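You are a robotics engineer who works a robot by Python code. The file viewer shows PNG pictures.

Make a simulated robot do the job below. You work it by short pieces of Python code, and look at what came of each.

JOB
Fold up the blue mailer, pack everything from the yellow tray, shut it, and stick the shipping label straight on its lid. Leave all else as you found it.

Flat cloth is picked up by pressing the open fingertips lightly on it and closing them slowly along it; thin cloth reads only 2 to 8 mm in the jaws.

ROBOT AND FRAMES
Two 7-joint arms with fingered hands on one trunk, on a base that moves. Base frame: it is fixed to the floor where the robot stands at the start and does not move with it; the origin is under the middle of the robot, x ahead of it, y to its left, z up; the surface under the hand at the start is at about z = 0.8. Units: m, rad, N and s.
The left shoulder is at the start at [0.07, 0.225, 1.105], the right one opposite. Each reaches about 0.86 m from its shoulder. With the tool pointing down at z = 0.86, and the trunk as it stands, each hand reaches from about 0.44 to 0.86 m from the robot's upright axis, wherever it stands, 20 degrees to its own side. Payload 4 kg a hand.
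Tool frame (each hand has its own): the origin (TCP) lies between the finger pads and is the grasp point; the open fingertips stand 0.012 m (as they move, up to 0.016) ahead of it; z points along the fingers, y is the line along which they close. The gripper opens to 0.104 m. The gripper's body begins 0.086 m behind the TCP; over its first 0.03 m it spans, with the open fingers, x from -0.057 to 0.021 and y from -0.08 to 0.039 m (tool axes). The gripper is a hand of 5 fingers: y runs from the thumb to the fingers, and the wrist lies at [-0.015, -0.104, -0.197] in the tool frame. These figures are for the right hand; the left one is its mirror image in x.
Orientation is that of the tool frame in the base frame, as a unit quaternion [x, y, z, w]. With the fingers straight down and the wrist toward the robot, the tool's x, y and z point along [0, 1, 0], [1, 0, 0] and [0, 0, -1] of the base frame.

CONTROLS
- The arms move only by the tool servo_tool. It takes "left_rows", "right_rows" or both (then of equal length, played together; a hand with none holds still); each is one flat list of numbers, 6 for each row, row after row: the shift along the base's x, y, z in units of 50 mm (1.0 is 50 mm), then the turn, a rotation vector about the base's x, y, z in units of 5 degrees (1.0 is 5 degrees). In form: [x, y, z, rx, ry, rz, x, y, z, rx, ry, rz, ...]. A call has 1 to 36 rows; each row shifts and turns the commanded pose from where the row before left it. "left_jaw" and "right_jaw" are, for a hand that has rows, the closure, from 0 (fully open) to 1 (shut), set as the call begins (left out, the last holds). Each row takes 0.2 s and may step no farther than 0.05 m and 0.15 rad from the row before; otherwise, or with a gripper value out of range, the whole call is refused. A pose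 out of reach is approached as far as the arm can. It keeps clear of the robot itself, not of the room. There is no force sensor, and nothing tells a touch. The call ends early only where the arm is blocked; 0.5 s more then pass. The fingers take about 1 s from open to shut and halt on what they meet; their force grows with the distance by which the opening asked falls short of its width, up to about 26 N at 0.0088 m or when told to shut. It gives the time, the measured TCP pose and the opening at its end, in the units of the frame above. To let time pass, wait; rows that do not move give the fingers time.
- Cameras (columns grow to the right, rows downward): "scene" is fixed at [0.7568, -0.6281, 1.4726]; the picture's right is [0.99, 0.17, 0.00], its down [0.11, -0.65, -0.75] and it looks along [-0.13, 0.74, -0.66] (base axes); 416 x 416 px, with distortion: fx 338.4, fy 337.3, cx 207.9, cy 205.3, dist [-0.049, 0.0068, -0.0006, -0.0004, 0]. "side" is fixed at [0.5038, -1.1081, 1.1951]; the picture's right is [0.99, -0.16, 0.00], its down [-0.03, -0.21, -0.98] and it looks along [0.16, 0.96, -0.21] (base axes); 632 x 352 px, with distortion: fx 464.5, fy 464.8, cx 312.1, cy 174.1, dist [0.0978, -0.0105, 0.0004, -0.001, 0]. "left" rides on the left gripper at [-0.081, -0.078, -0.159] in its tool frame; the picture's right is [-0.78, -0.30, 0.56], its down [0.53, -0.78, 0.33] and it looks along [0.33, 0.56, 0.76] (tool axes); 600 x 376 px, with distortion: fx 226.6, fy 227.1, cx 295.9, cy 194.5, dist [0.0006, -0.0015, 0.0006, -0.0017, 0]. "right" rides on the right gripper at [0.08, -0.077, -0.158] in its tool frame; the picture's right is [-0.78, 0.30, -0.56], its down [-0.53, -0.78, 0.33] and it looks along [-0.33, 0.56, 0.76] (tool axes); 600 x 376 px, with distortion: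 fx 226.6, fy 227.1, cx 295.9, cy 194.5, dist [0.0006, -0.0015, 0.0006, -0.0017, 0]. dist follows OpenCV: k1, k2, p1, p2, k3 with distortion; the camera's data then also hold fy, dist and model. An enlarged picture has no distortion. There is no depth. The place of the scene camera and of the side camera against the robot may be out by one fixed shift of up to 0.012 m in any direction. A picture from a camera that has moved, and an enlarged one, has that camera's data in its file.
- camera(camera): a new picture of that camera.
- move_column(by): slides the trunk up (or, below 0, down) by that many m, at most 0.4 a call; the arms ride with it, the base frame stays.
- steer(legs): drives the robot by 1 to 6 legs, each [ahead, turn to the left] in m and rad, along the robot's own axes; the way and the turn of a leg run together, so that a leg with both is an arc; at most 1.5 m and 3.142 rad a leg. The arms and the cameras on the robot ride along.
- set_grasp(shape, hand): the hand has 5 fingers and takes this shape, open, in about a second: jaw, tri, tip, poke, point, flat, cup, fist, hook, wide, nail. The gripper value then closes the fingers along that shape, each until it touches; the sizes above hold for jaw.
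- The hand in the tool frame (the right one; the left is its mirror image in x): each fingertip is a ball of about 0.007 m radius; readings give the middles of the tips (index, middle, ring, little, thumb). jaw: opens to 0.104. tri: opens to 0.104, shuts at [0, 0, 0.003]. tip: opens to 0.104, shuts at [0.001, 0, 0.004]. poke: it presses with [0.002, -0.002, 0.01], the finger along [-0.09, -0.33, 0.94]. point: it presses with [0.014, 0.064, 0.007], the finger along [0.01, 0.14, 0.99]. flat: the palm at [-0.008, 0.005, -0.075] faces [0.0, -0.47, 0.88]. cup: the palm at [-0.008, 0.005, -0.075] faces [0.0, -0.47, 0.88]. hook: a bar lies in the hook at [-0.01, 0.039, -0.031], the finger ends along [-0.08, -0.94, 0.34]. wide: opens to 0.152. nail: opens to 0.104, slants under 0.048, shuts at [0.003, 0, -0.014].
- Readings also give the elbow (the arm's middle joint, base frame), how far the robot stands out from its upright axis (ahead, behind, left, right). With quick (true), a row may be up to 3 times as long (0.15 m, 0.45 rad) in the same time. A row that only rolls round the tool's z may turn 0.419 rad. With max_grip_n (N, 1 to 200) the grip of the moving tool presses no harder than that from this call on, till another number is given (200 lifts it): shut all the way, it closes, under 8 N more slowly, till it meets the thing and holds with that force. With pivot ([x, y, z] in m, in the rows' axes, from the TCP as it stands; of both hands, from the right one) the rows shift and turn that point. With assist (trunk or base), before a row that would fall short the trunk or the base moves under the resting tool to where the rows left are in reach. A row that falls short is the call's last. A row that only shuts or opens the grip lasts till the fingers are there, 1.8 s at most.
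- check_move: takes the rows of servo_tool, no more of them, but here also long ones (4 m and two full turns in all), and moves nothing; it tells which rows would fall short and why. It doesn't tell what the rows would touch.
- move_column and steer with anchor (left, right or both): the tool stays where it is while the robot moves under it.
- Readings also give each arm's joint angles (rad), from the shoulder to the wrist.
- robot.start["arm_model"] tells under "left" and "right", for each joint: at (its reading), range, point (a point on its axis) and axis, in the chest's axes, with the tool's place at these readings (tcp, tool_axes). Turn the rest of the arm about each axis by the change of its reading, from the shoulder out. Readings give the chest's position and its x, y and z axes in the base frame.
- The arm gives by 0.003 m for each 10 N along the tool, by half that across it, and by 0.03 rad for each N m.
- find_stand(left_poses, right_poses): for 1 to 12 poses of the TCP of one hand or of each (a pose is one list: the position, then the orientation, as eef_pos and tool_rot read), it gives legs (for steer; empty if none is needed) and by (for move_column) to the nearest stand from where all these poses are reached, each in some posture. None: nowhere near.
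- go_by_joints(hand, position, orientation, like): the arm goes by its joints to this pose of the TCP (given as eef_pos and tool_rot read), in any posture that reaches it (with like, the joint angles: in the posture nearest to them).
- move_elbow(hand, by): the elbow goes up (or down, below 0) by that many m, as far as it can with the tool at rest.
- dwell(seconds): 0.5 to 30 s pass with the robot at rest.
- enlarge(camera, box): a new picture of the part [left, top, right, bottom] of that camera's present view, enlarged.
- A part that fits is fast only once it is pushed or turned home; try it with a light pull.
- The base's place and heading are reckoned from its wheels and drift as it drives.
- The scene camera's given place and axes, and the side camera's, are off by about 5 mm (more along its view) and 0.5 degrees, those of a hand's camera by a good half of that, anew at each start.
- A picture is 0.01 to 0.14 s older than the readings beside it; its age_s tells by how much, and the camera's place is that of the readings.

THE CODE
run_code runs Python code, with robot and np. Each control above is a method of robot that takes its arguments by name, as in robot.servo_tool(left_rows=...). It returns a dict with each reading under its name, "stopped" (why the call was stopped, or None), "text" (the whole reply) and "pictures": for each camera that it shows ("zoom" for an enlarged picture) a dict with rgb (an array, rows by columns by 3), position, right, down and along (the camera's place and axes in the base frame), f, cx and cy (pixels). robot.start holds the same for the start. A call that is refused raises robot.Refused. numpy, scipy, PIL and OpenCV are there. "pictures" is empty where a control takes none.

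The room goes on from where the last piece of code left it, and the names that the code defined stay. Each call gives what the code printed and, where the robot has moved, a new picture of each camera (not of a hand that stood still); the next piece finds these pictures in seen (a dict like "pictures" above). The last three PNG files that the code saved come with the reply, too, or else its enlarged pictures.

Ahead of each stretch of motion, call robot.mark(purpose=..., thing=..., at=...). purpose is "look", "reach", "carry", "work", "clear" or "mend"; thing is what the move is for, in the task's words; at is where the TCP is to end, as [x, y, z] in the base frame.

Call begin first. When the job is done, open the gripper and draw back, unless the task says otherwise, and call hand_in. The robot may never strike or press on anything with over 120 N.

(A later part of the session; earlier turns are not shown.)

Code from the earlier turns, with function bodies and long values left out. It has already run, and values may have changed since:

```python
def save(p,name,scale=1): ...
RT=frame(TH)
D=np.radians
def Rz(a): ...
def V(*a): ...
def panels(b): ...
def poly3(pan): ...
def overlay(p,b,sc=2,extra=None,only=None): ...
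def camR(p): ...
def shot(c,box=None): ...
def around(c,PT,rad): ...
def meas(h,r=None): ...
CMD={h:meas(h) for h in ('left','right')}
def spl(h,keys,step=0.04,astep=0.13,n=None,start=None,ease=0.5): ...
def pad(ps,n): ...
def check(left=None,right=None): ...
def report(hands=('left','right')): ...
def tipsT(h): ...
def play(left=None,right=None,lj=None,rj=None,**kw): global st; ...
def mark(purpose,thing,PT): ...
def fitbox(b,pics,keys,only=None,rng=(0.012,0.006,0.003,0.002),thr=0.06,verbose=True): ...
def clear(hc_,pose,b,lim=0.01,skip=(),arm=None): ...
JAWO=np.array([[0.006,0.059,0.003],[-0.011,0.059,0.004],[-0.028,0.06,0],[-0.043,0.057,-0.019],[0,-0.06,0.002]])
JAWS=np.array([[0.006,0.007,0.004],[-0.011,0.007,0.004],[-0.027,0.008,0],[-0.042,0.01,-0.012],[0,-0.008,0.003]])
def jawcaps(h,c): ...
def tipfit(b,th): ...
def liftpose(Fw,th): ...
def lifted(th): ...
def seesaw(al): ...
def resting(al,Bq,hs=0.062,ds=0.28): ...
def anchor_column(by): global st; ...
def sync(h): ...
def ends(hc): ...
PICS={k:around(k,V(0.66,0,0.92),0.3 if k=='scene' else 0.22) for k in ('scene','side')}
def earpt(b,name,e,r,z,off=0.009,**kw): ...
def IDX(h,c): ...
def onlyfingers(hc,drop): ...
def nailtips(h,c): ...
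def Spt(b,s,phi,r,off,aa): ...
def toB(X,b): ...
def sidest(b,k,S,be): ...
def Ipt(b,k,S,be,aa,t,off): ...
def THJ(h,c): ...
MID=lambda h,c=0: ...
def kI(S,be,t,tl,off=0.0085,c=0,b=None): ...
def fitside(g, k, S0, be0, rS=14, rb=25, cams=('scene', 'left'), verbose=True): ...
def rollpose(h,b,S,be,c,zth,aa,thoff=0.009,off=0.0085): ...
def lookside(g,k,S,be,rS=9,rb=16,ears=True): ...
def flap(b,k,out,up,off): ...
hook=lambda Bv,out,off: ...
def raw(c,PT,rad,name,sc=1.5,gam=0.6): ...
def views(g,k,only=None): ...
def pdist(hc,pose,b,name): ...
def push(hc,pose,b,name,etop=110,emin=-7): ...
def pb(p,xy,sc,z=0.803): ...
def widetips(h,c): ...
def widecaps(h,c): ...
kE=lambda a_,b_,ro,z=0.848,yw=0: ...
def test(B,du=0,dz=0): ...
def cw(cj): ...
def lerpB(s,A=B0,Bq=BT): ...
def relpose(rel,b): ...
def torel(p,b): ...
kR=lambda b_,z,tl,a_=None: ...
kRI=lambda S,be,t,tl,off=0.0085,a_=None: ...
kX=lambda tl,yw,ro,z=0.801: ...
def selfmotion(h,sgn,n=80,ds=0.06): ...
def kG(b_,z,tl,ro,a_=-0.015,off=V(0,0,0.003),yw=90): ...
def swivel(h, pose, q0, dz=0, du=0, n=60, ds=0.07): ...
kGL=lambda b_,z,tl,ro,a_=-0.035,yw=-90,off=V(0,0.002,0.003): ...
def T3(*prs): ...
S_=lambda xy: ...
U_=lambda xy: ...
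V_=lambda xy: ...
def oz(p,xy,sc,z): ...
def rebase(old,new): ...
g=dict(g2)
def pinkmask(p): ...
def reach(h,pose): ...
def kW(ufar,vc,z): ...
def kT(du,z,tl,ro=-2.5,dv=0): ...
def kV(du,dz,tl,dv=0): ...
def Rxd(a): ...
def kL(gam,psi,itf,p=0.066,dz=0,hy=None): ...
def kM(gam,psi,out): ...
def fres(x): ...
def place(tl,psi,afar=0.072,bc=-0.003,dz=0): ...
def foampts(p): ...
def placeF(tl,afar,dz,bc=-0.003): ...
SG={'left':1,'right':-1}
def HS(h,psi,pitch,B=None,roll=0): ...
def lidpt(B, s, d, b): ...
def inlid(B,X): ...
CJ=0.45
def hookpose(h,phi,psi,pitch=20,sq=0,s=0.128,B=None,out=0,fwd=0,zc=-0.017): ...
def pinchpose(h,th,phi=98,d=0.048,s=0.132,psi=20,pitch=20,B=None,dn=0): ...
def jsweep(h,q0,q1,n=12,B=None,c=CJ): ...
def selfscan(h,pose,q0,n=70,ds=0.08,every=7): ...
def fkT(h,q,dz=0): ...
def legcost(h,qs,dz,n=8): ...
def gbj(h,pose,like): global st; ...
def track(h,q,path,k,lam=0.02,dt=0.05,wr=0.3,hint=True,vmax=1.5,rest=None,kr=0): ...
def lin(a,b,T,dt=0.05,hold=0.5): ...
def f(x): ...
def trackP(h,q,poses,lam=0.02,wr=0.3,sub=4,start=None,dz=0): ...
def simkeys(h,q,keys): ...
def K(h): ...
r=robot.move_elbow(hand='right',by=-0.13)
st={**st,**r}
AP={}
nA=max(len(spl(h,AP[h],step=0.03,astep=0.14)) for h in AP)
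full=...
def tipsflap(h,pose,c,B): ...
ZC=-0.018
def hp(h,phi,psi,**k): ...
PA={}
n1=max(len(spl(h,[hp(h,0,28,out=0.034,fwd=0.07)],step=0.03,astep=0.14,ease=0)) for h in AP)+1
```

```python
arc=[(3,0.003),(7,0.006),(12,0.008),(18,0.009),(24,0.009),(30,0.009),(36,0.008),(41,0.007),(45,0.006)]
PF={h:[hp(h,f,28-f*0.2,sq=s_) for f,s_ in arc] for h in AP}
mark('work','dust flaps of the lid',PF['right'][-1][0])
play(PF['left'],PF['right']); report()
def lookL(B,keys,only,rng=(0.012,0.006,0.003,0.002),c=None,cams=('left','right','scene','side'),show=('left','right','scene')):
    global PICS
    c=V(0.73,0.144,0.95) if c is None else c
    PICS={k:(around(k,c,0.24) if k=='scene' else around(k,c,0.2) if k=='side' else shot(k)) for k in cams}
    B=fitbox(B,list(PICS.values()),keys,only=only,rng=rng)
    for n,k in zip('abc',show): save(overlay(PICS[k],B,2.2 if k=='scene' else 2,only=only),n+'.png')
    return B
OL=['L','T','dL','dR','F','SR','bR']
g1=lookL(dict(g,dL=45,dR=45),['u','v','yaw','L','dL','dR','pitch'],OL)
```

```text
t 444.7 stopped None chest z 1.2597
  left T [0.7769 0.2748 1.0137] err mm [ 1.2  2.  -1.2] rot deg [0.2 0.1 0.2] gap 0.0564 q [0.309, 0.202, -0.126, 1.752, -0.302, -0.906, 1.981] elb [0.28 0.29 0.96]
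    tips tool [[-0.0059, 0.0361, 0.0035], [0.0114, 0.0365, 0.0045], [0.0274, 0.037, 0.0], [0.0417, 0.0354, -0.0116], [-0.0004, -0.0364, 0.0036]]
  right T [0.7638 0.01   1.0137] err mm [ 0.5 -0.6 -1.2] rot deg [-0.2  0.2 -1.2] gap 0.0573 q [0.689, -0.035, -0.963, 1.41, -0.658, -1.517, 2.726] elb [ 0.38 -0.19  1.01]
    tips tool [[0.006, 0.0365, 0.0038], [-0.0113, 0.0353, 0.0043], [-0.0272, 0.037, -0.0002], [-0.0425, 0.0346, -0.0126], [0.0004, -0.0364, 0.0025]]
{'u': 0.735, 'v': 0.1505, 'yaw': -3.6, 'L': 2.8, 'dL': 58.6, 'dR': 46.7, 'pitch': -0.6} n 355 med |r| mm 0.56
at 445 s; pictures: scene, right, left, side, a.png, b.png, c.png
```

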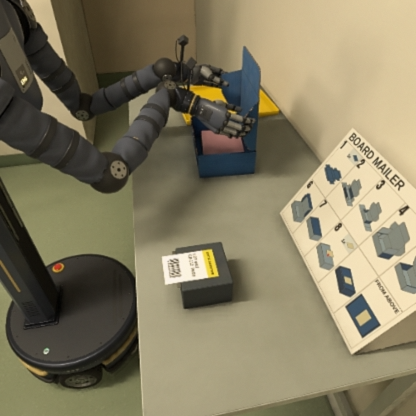

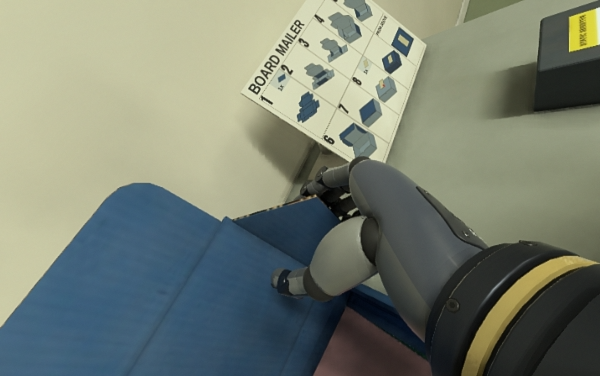

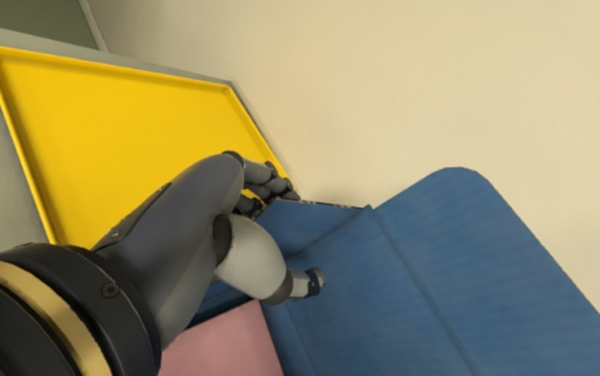

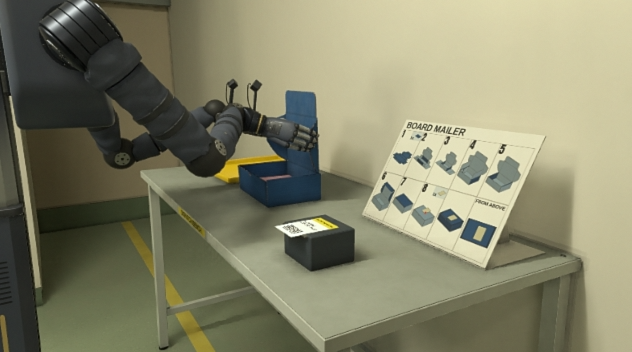

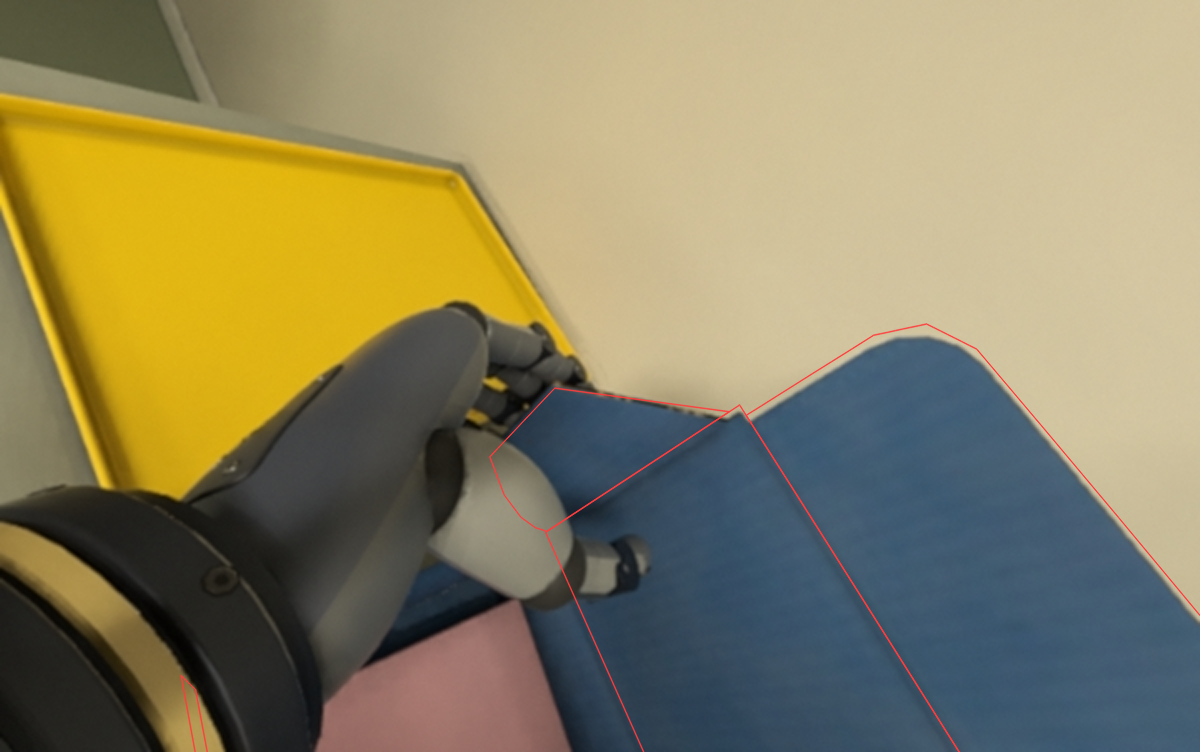

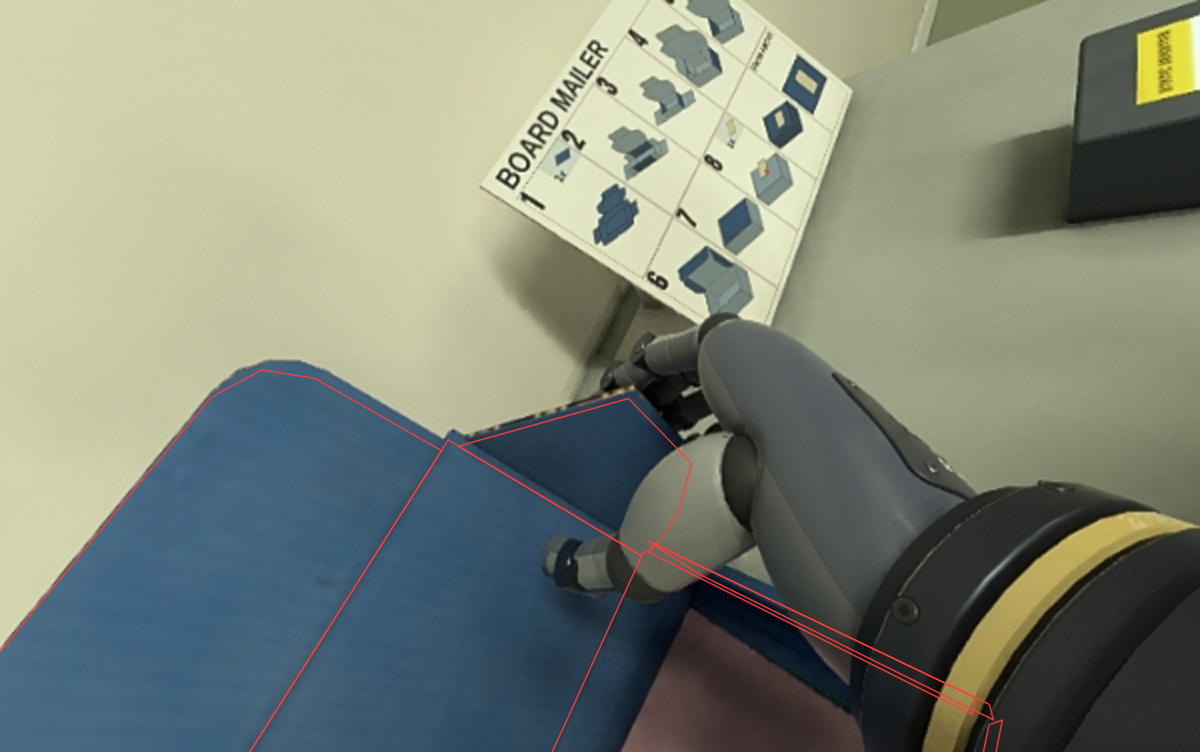

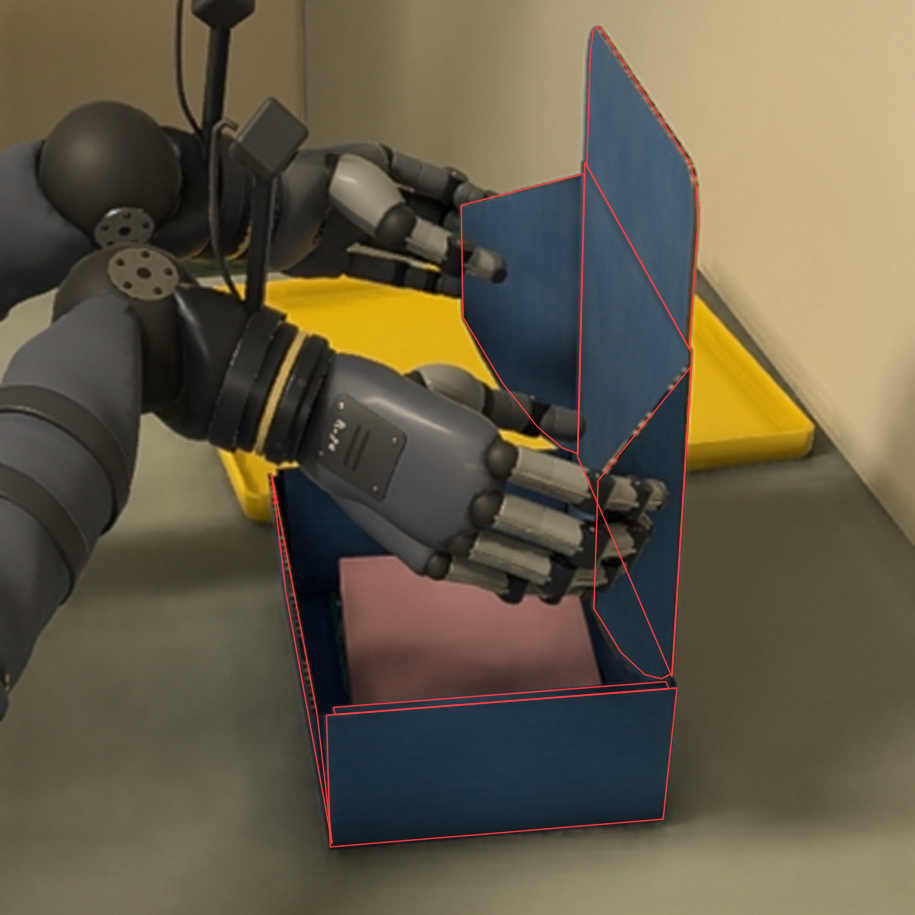

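```python
g1=fitbox(g1,list(PICS.values()),['u','v','z','yaw','L','dL','dR','pitch','roll','T'],only=OL,rng=(0.008,0.004,0.002))
for n,k in zip('abc',('left','right','side')): save(overlay(PICS[k],g1,2,only=OL),n+'.png')
print(np.round(poly3(panels(g1)['floor']),4))
for h in AP: print(h,tipsflap(h,meas(h),CJ,g1))
```

```text
{'u': 0.7334, 'v': 0.147, 'z': 0.8026, 'yaw': -3.8, 'L': 3.0, 'dL': 56.7, 'dR': 46.0, 'pitch': -0.5, 'roll': -0.1, 'T': -0.5} n 380 med |r| mm 0.58
[[0.6356 0.0197 0.802 ]
 [0.8136 0.0078 0.8035]
 [0.8313 0.2742 0.8031]
 [0.6533 0.2861 0.8016]]
left [[129, 50, -15], [114, 55, -12], [100, 65, -8], [92, 83, -1], [133, 32, 55]]
right [[129, 52, -12], [113, 56, -8], [99, 64, -3], [91, 82, 7], [133, 22, 54]]
at 445 s; pictures: a.png, b.png, c.png
```

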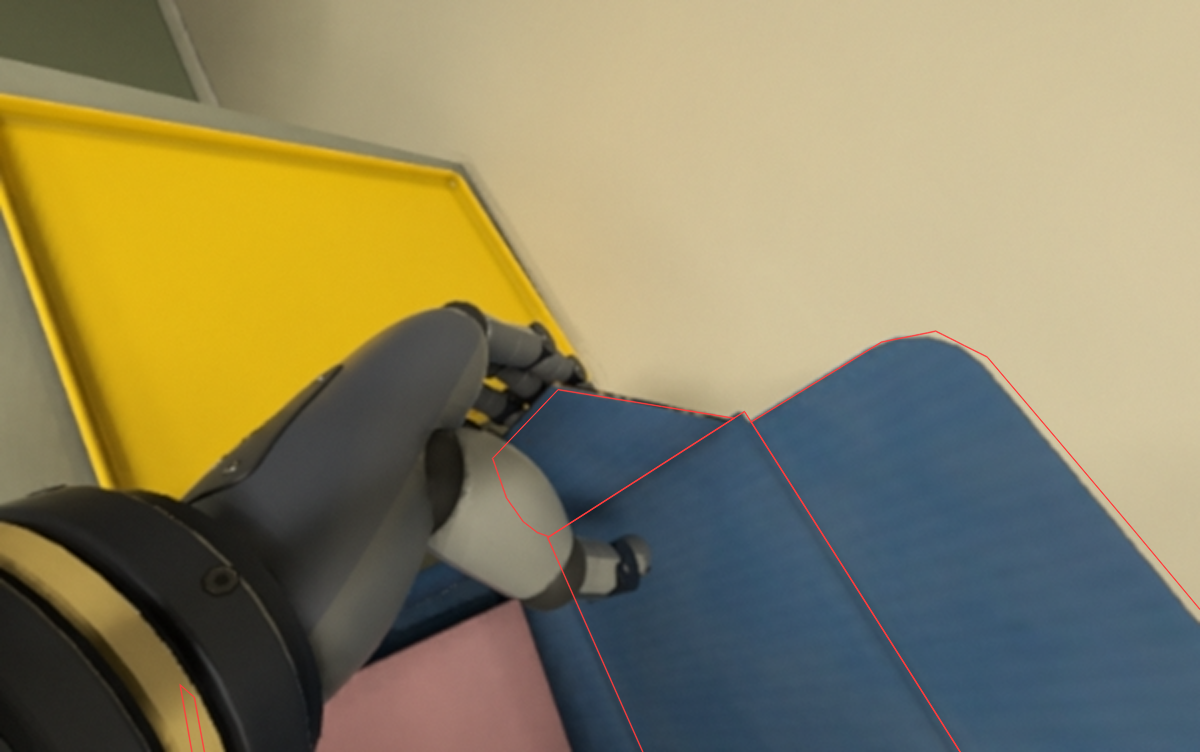

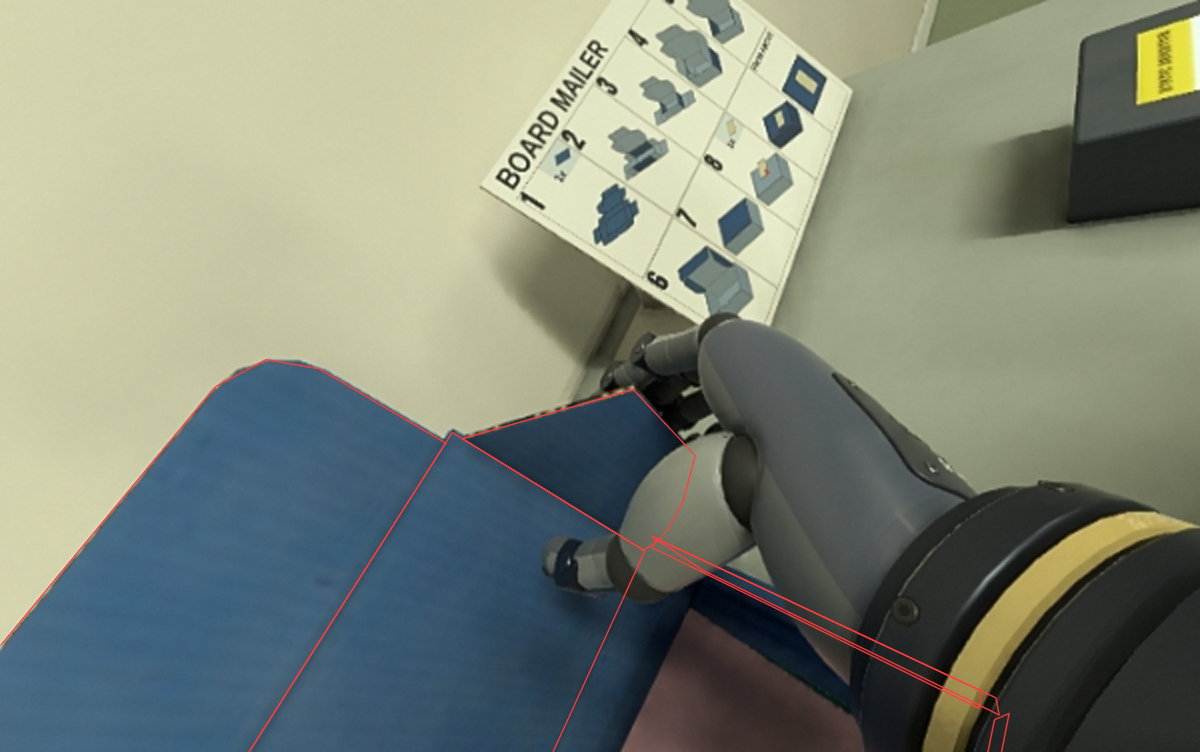

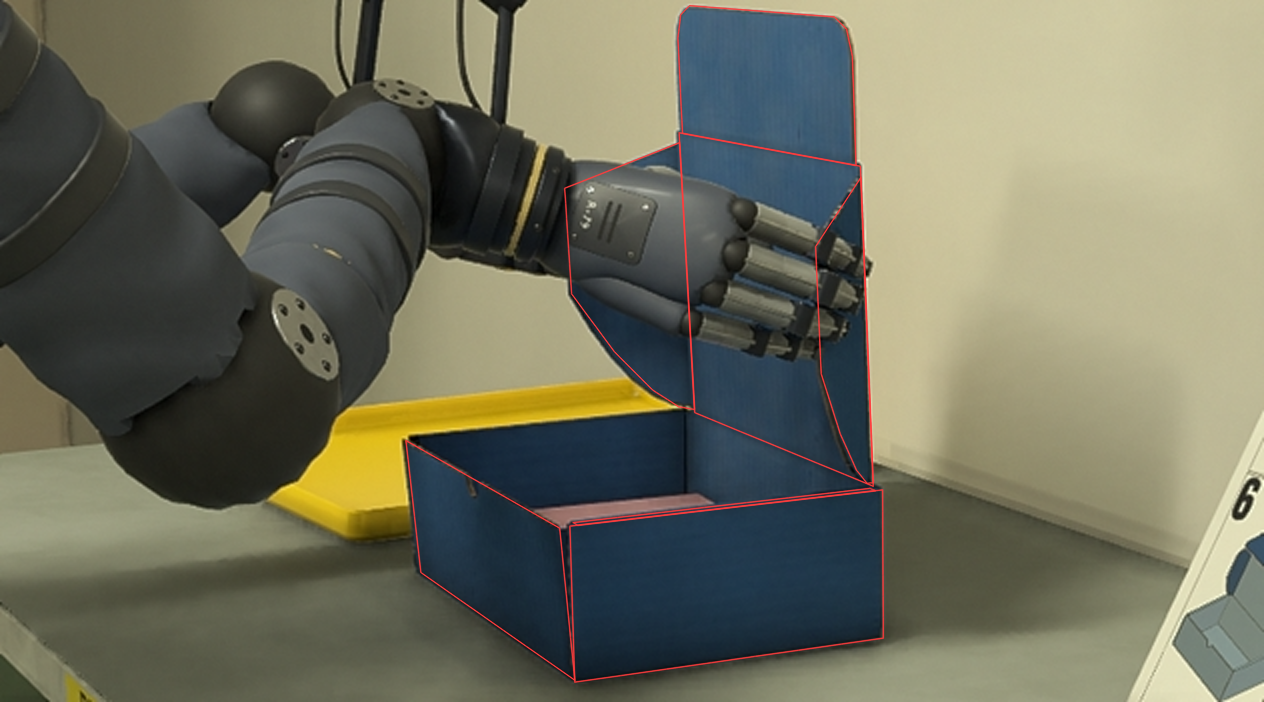

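```python
g=dict(g1,z=0.8015,pitch=0,roll=0,L=3.5,T=0)
th0=4.3
for h in AP: print(h,np.round(inlid(g,CMD[h][0]),4))
def pp(h,th,phi=96,d=0.05,s=0.131,psi=15,pitch=20,dn=0,B=None):
    B=dict(B or g); B['L']=th+(90-B['B'])-2*(90-B['B'])*1; sg=SG[h]
    return (lidpt(B,s,d*np.sin(D(phi)),sg*(0.1227+d*np.cos(D(phi))))-V(0,0,dn),HS(h,psi,pitch,B))
def lidang(B): e2=panels(B)['L'][0][2]; return np.degrees(np.arctan2(-(Rz(-D(B['yaw']))@e2)[0],e2[2]))
print('lid angle from upright',lidang(g),lidang(dict(g,L=10)))
```

```text
left [0.1324 0.0504 0.1285]
right [ 0.1322  0.0453 -0.1341]
lid angle from upright 2.699999999999996 9.199999999999996
at 445 s; pictures: none, as the robot has not moved
```

```python
def pp(h,th,phi=96,d=0.05,s=0.131,psi=15,pitch=20,dn=0,B=None): return pinchpose(h,th,phi=phi,d=d,s=s,psi=psi,pitch=pitch,B=B,dn=dn)
PP={h:spl(h,[pp(h,2.7,dn=0.001)],n=4) for h in AP}
for h in AP: print(h,np.round(PP[h][-1][0]-CMD[h][0],4))
mark('work','dust flaps of the lid',PP['right'][-1][0])
if check(PP['left'],PP['right']):
    play(pad(PP['left'],6),pad(PP['right'],6),lj=1.0,rj=1.0,max_grip_n=14); report()
    g1=lookL(dict(g,dL=92,dR=92),['u','v','z','yaw','L','dL','dR','pitch','roll'],OL)
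    for h in AP:
        k='d'+h[0].upper(); (o,e1,e2,n),_=panels(g1)[k]; Y=tipsT(h)-o; print(h,np.round(np.c_[Y@e1,Y@e2,Y@n]*1000).astype(int).tolist())
```

```text
left [ 0.     -0.011  -0.0024]
right [-0.0032  0.0168 -0.0024]
check(4 rows): every row is in reach
t 446.6 stopped None chest z 1.2598
  left T [0.7768 0.2617 1.0129] err mm [ 1.1 -0.2  0.4] rot deg [0.  0.  0.1] gap 0.0385 q [0.321, 0.222, -0.216, 1.747, -0.412, -0.956, 2.114] elb [0.28 0.3  0.96]
    tips tool [[-0.0059, 0.0303, 0.0032], [0.0105, 0.0333, 0.0041], [0.0267, 0.0355, -0.0003], [0.0433, 0.0392, -0.0119], [-0.0003, -0.019, 0.0036]]
  right T [0.7611 0.0279 1.013 ] err mm [1.1 0.4 0.5] rot deg [-0.1  0.  -0.7] gap 0.0348 q [0.794, -0.086, -1.098, 1.288, -0.595, -1.644, 2.848] elb [ 0.41 -0.17  1.04]
    tips tool [[0.0063, 0.0292, 0.0033], [-0.0111, 0.0304, 0.0046], [-0.0275, 0.0348, -0.0001], [-0.0419, 0.0402, -0.013], [-0.0003, -0.0181, 0.003]]
{'u': 0.7286, 'v': 0.1543, 'z': 0.8006, 'yaw': -5.0, 'L': 1.1, 'dL': 73.5, 'dR': 144.8, 'pitch': 0.1, 'roll': 0.0} n 349 med |r| mm 0.42
left [[131, 43, -5], [115, 48, -7], [101, 57, -7], [89, 74, -9], [130, 41, 44]]
right [[132, -3, -44], [115, -1, -48], [100, 0, -58], [91, 1, -76], [130, 43, -29]]
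at 447 s; pictures: scene, right, left, side, a.png, b.png, c.png
```

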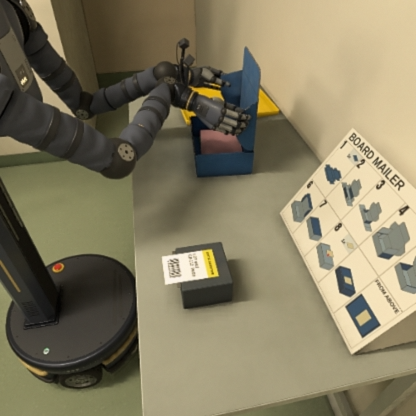

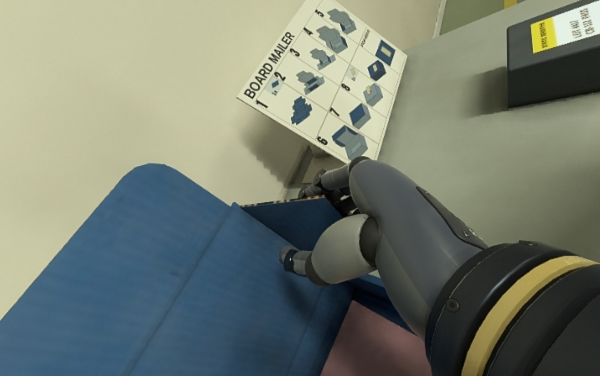

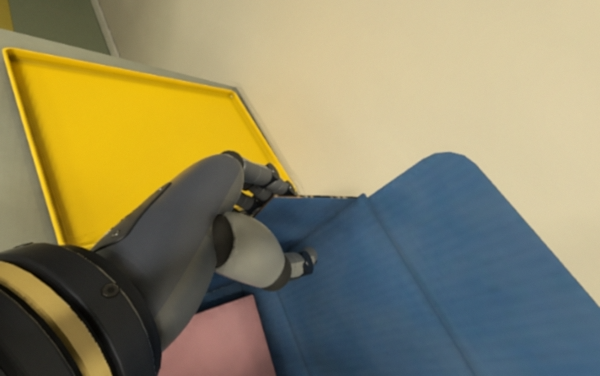

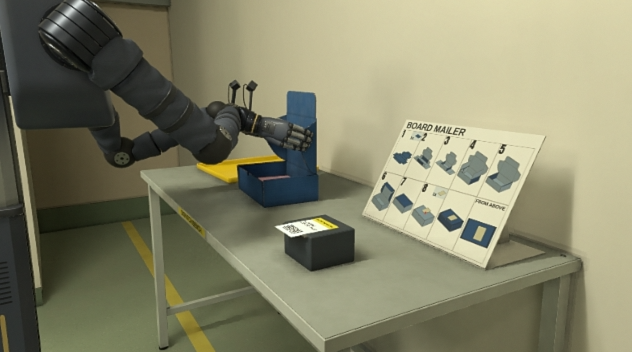

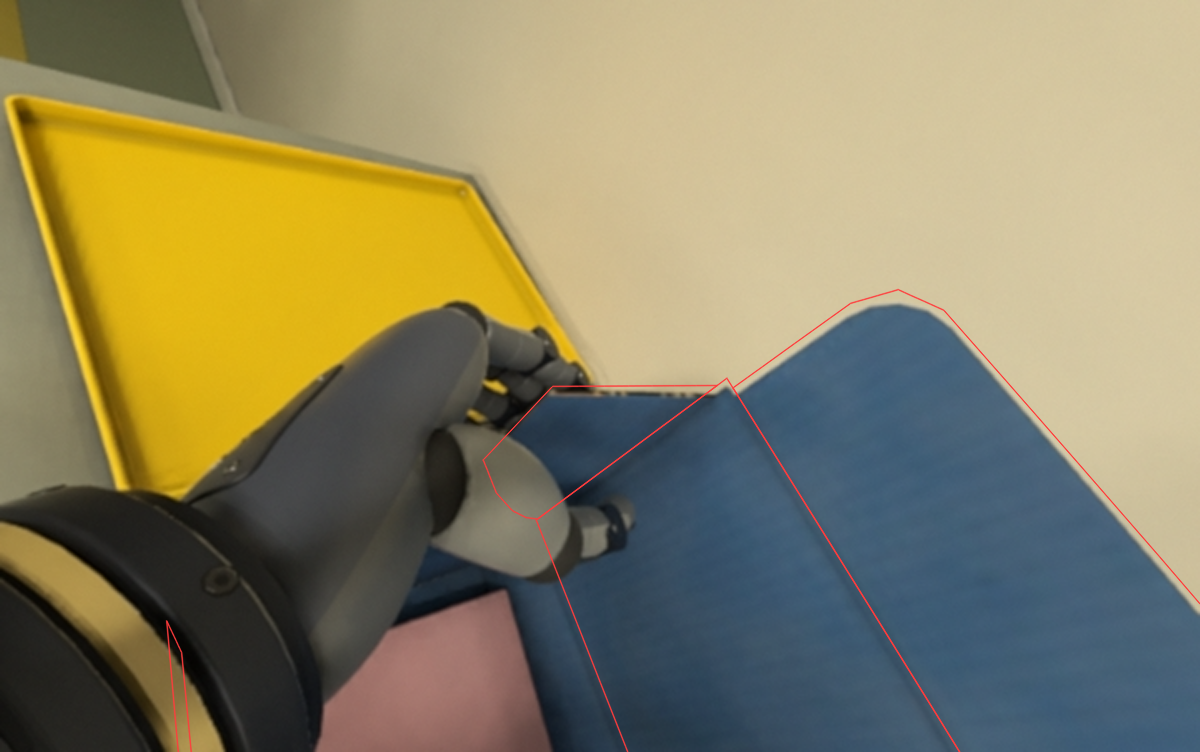

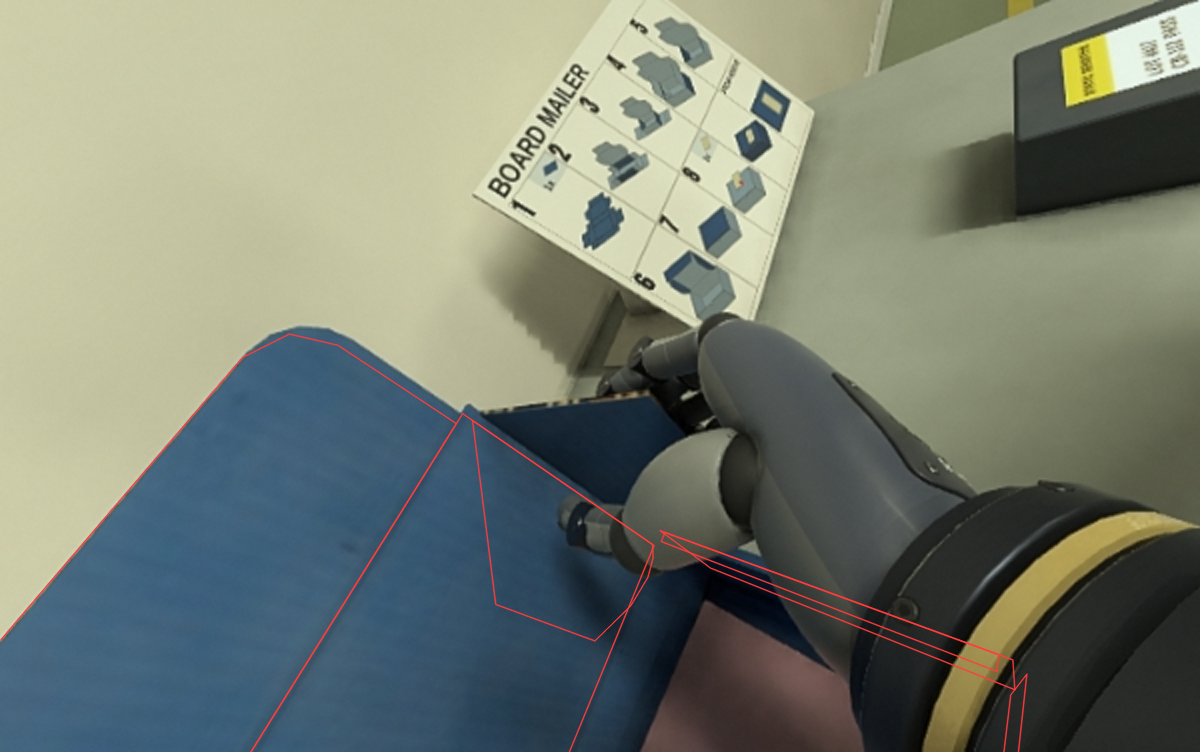

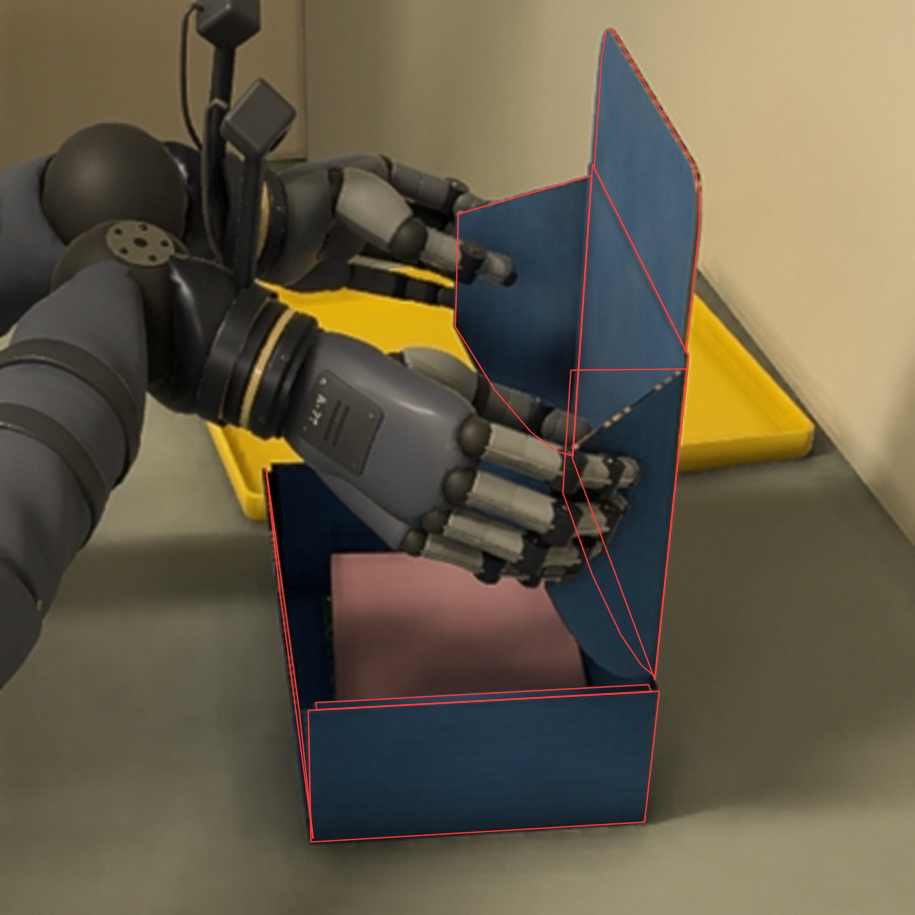

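```python
g1=fitbox(dict(g1,dL=72,dR=60,v=0.151,z=0.8015),list(PICS.values()),['u','v','z','yaw','L','dL','dR','pitch','roll'],only=OL,rng=(0.008,0.004,0.002))
gh=fitbox(g1,[PICS['left'],PICS['right']],['u','v','yaw','dL','dR'],only=['L','T','dL','dR'],rng=(0.006,0.003,0.002))
gf=fitbox(g1,[PICS['scene'],PICS['side']],['u','v','yaw','L','dL','dR'],only=OL,rng=(0.006,0.003,0.002))
def tf(B):
    for h in AP:
        k='d'+h[0].upper(); (o,e1,e2,n),_=panels(B)[k]; Y=tipsT(h)-o; print(h,np.round(np.c_[Y@e1,Y@e2,Y@n]*1000).astype(int).tolist(),'TCP lid',np.round(inlid(B,meas(h)[0]),4))
tf(gh)
for n,k in zip('ab',('left','right')): save(overlay(PICS[k],gh,2,only=OL),n+'.png')
```

```text
{'u': 0.7274, 'v': 0.1518, 'z': 0.8015, 'yaw': -5.1, 'L': 1.2, 'dL': 74.4, 'dR': 63.1, 'pitch': 0.1, 'roll': 0.2} n 380 med |r| mm 0.66
{'u': 0.7236, 'v': 0.1495, 'yaw': -4.6, 'dL': 71.6, 'dR': 64.7} n 49 med |r| mm 0.40
{'u': 0.7278, 'v': 0.1533, 'yaw': -5.0, 'L': 1.1, 'dL': 74.5, 'dR': 63.5} n 342 med |r| mm 0.58
left [[130, 40, -11], [114, 44, -12], [100, 54, -12], [88, 71, -13], [129, 37, 39]] TCP lid [0.1279 0.046  0.1164]
right [[131, 37, -7], [114, 42, -6], [100, 52, -7], [90, 69, -8], [129, 30, 40]] TCP lid [ 0.1288  0.0428 -0.118 ]
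at 447 s; pictures: a.png, b.png
```

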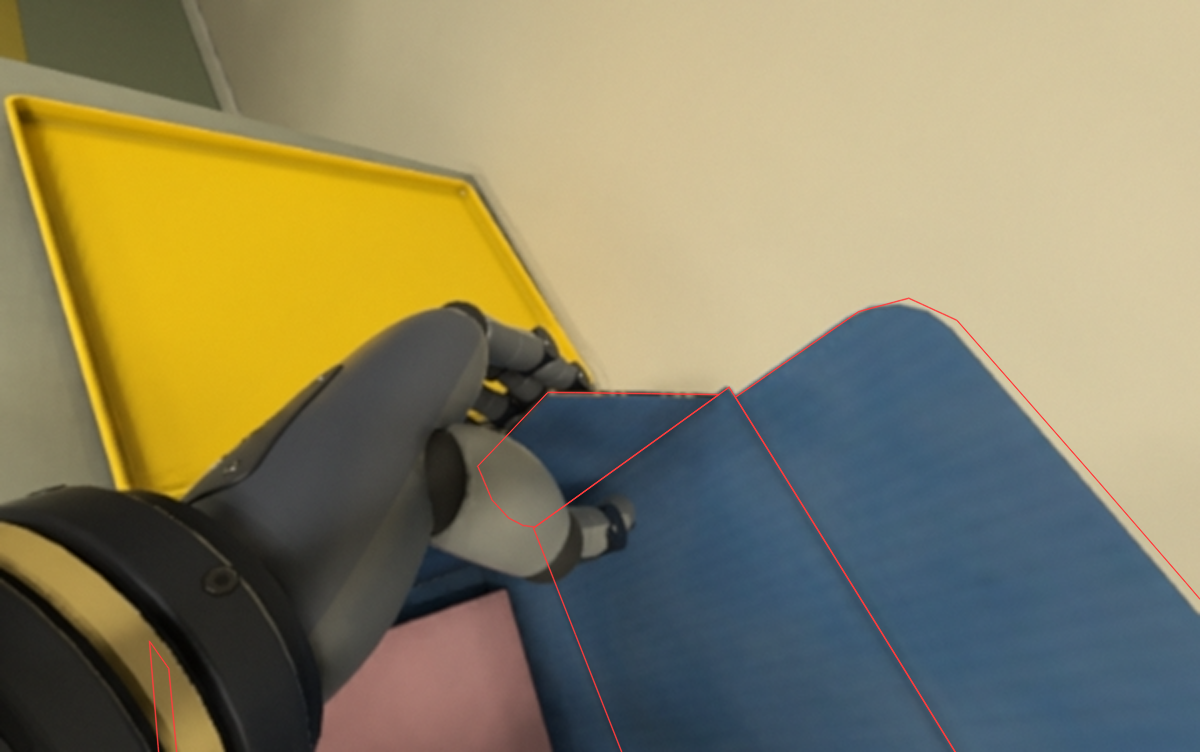

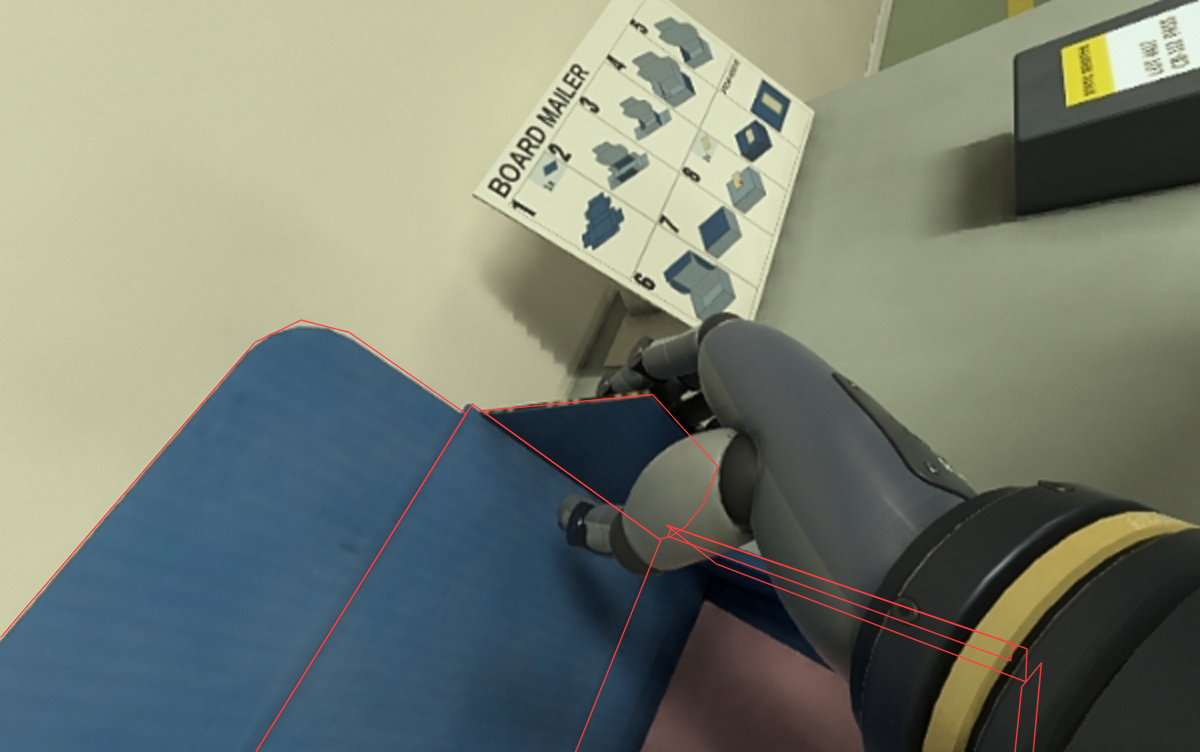

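```python
g=dict(g1,u=0.7262,v=0.1508,yaw=-4.9,z=0.8015,pitch=0,roll=0)
play([CMD['left']]*5,[CMD['right']]*5,lj=1.0,rj=1.0,max_grip_n=26); report()
PICS={k:(around(k,V(0.73,0.144,0.95),0.24) if k=='scene' else around(k,V(0.73,0.144,0.95),0.2) if k=='side' else shot(k)) for k in ('left','right','scene','side')}
def flapguess(B):
    B=dict(B)
    for h in AP:
        Y=inlid(B,tipsT(h)[:2].mean(0)); X=SG[h]*Y[2]-0.1227; B['d'+h[0].upper()]=np.degrees(np.arctan2(Y[1],X)+np.arcsin(0.008/np.hypot(X,Y[1])))
    return B
g1=flapguess(g); print(g1['dL'],g1['dR'])
g1=fitbox(g1,list(PICS.values()),['u','v','z','yaw','L','dL','dR','pitch','roll'],only=OL,rng=(0.010,0.005,0.003,0.002)); tf(g1)
for n,k in zip('abc',('left','right','scene')): save(overlay(PICS[k],g1,2,only=OL),n+'.png')
```

```text
t 449.8 stopped None chest z 1.2598
  left T [0.7759 0.2634 1.0113] err mm [ 0.2  1.6 -1.2] rot deg [ 0.1 -0.   0.3] gap 0.0183 q [0.321, 0.222, -0.216, 1.745, -0.415, -0.958, 2.114] elb [0.28 0.29 0.96]
    tips tool [[-0.0056, 0.0186, 0.0028], [0.0104, 0.0202, 0.0032], [0.0261, 0.0218, -0.0004], [0.0417, 0.0406, -0.0126], [-0.0024, 0.0067, -0.0028]]
  right T [0.7614 0.0276 1.0126] err mm [1.3 0.1 0.1] rot deg [-0.4 -0.  -0.8] gap 0.0156 q [0.794, -0.087, -1.098, 1.286, -0.597, -1.644, 2.848] elb [ 0.41 -0.17  1.04]
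    tips tool [[0.0059, 0.0218, 0.0042], [-0.0109, 0.0249, 0.0036], [-0.0285, 0.0277, 0.0006], [-0.0433, 0.0367, -0.0121], [0.0011, 0.0114, -0.0033]]
84.92135618384394 73.88296513067935
{'u': 0.7266, 'v': 0.152, 'z': 0.8012, 'yaw': -5.0, 'L': 1.2, 'dL': 84.1, 'dR': 69.4, 'pitch': 0.1, 'roll': -0.1} n 387 med |r| mm 0.55
left [[130, 43, -5], [115, 48, -6], [101, 56, -8], [89, 71, -27], [130, 51, 6]] TCP lid [0.1271 0.0506 0.1152]
right [[130, 37, -5], [115, 44, -7], [99, 53, -7], [88, 70, -13], [129, 45, 6]] TCP lid [ 0.1281  0.0444 -0.121 ]
at 450 s; pictures: scene, right, left, side, a.png, b.png, c.png
```

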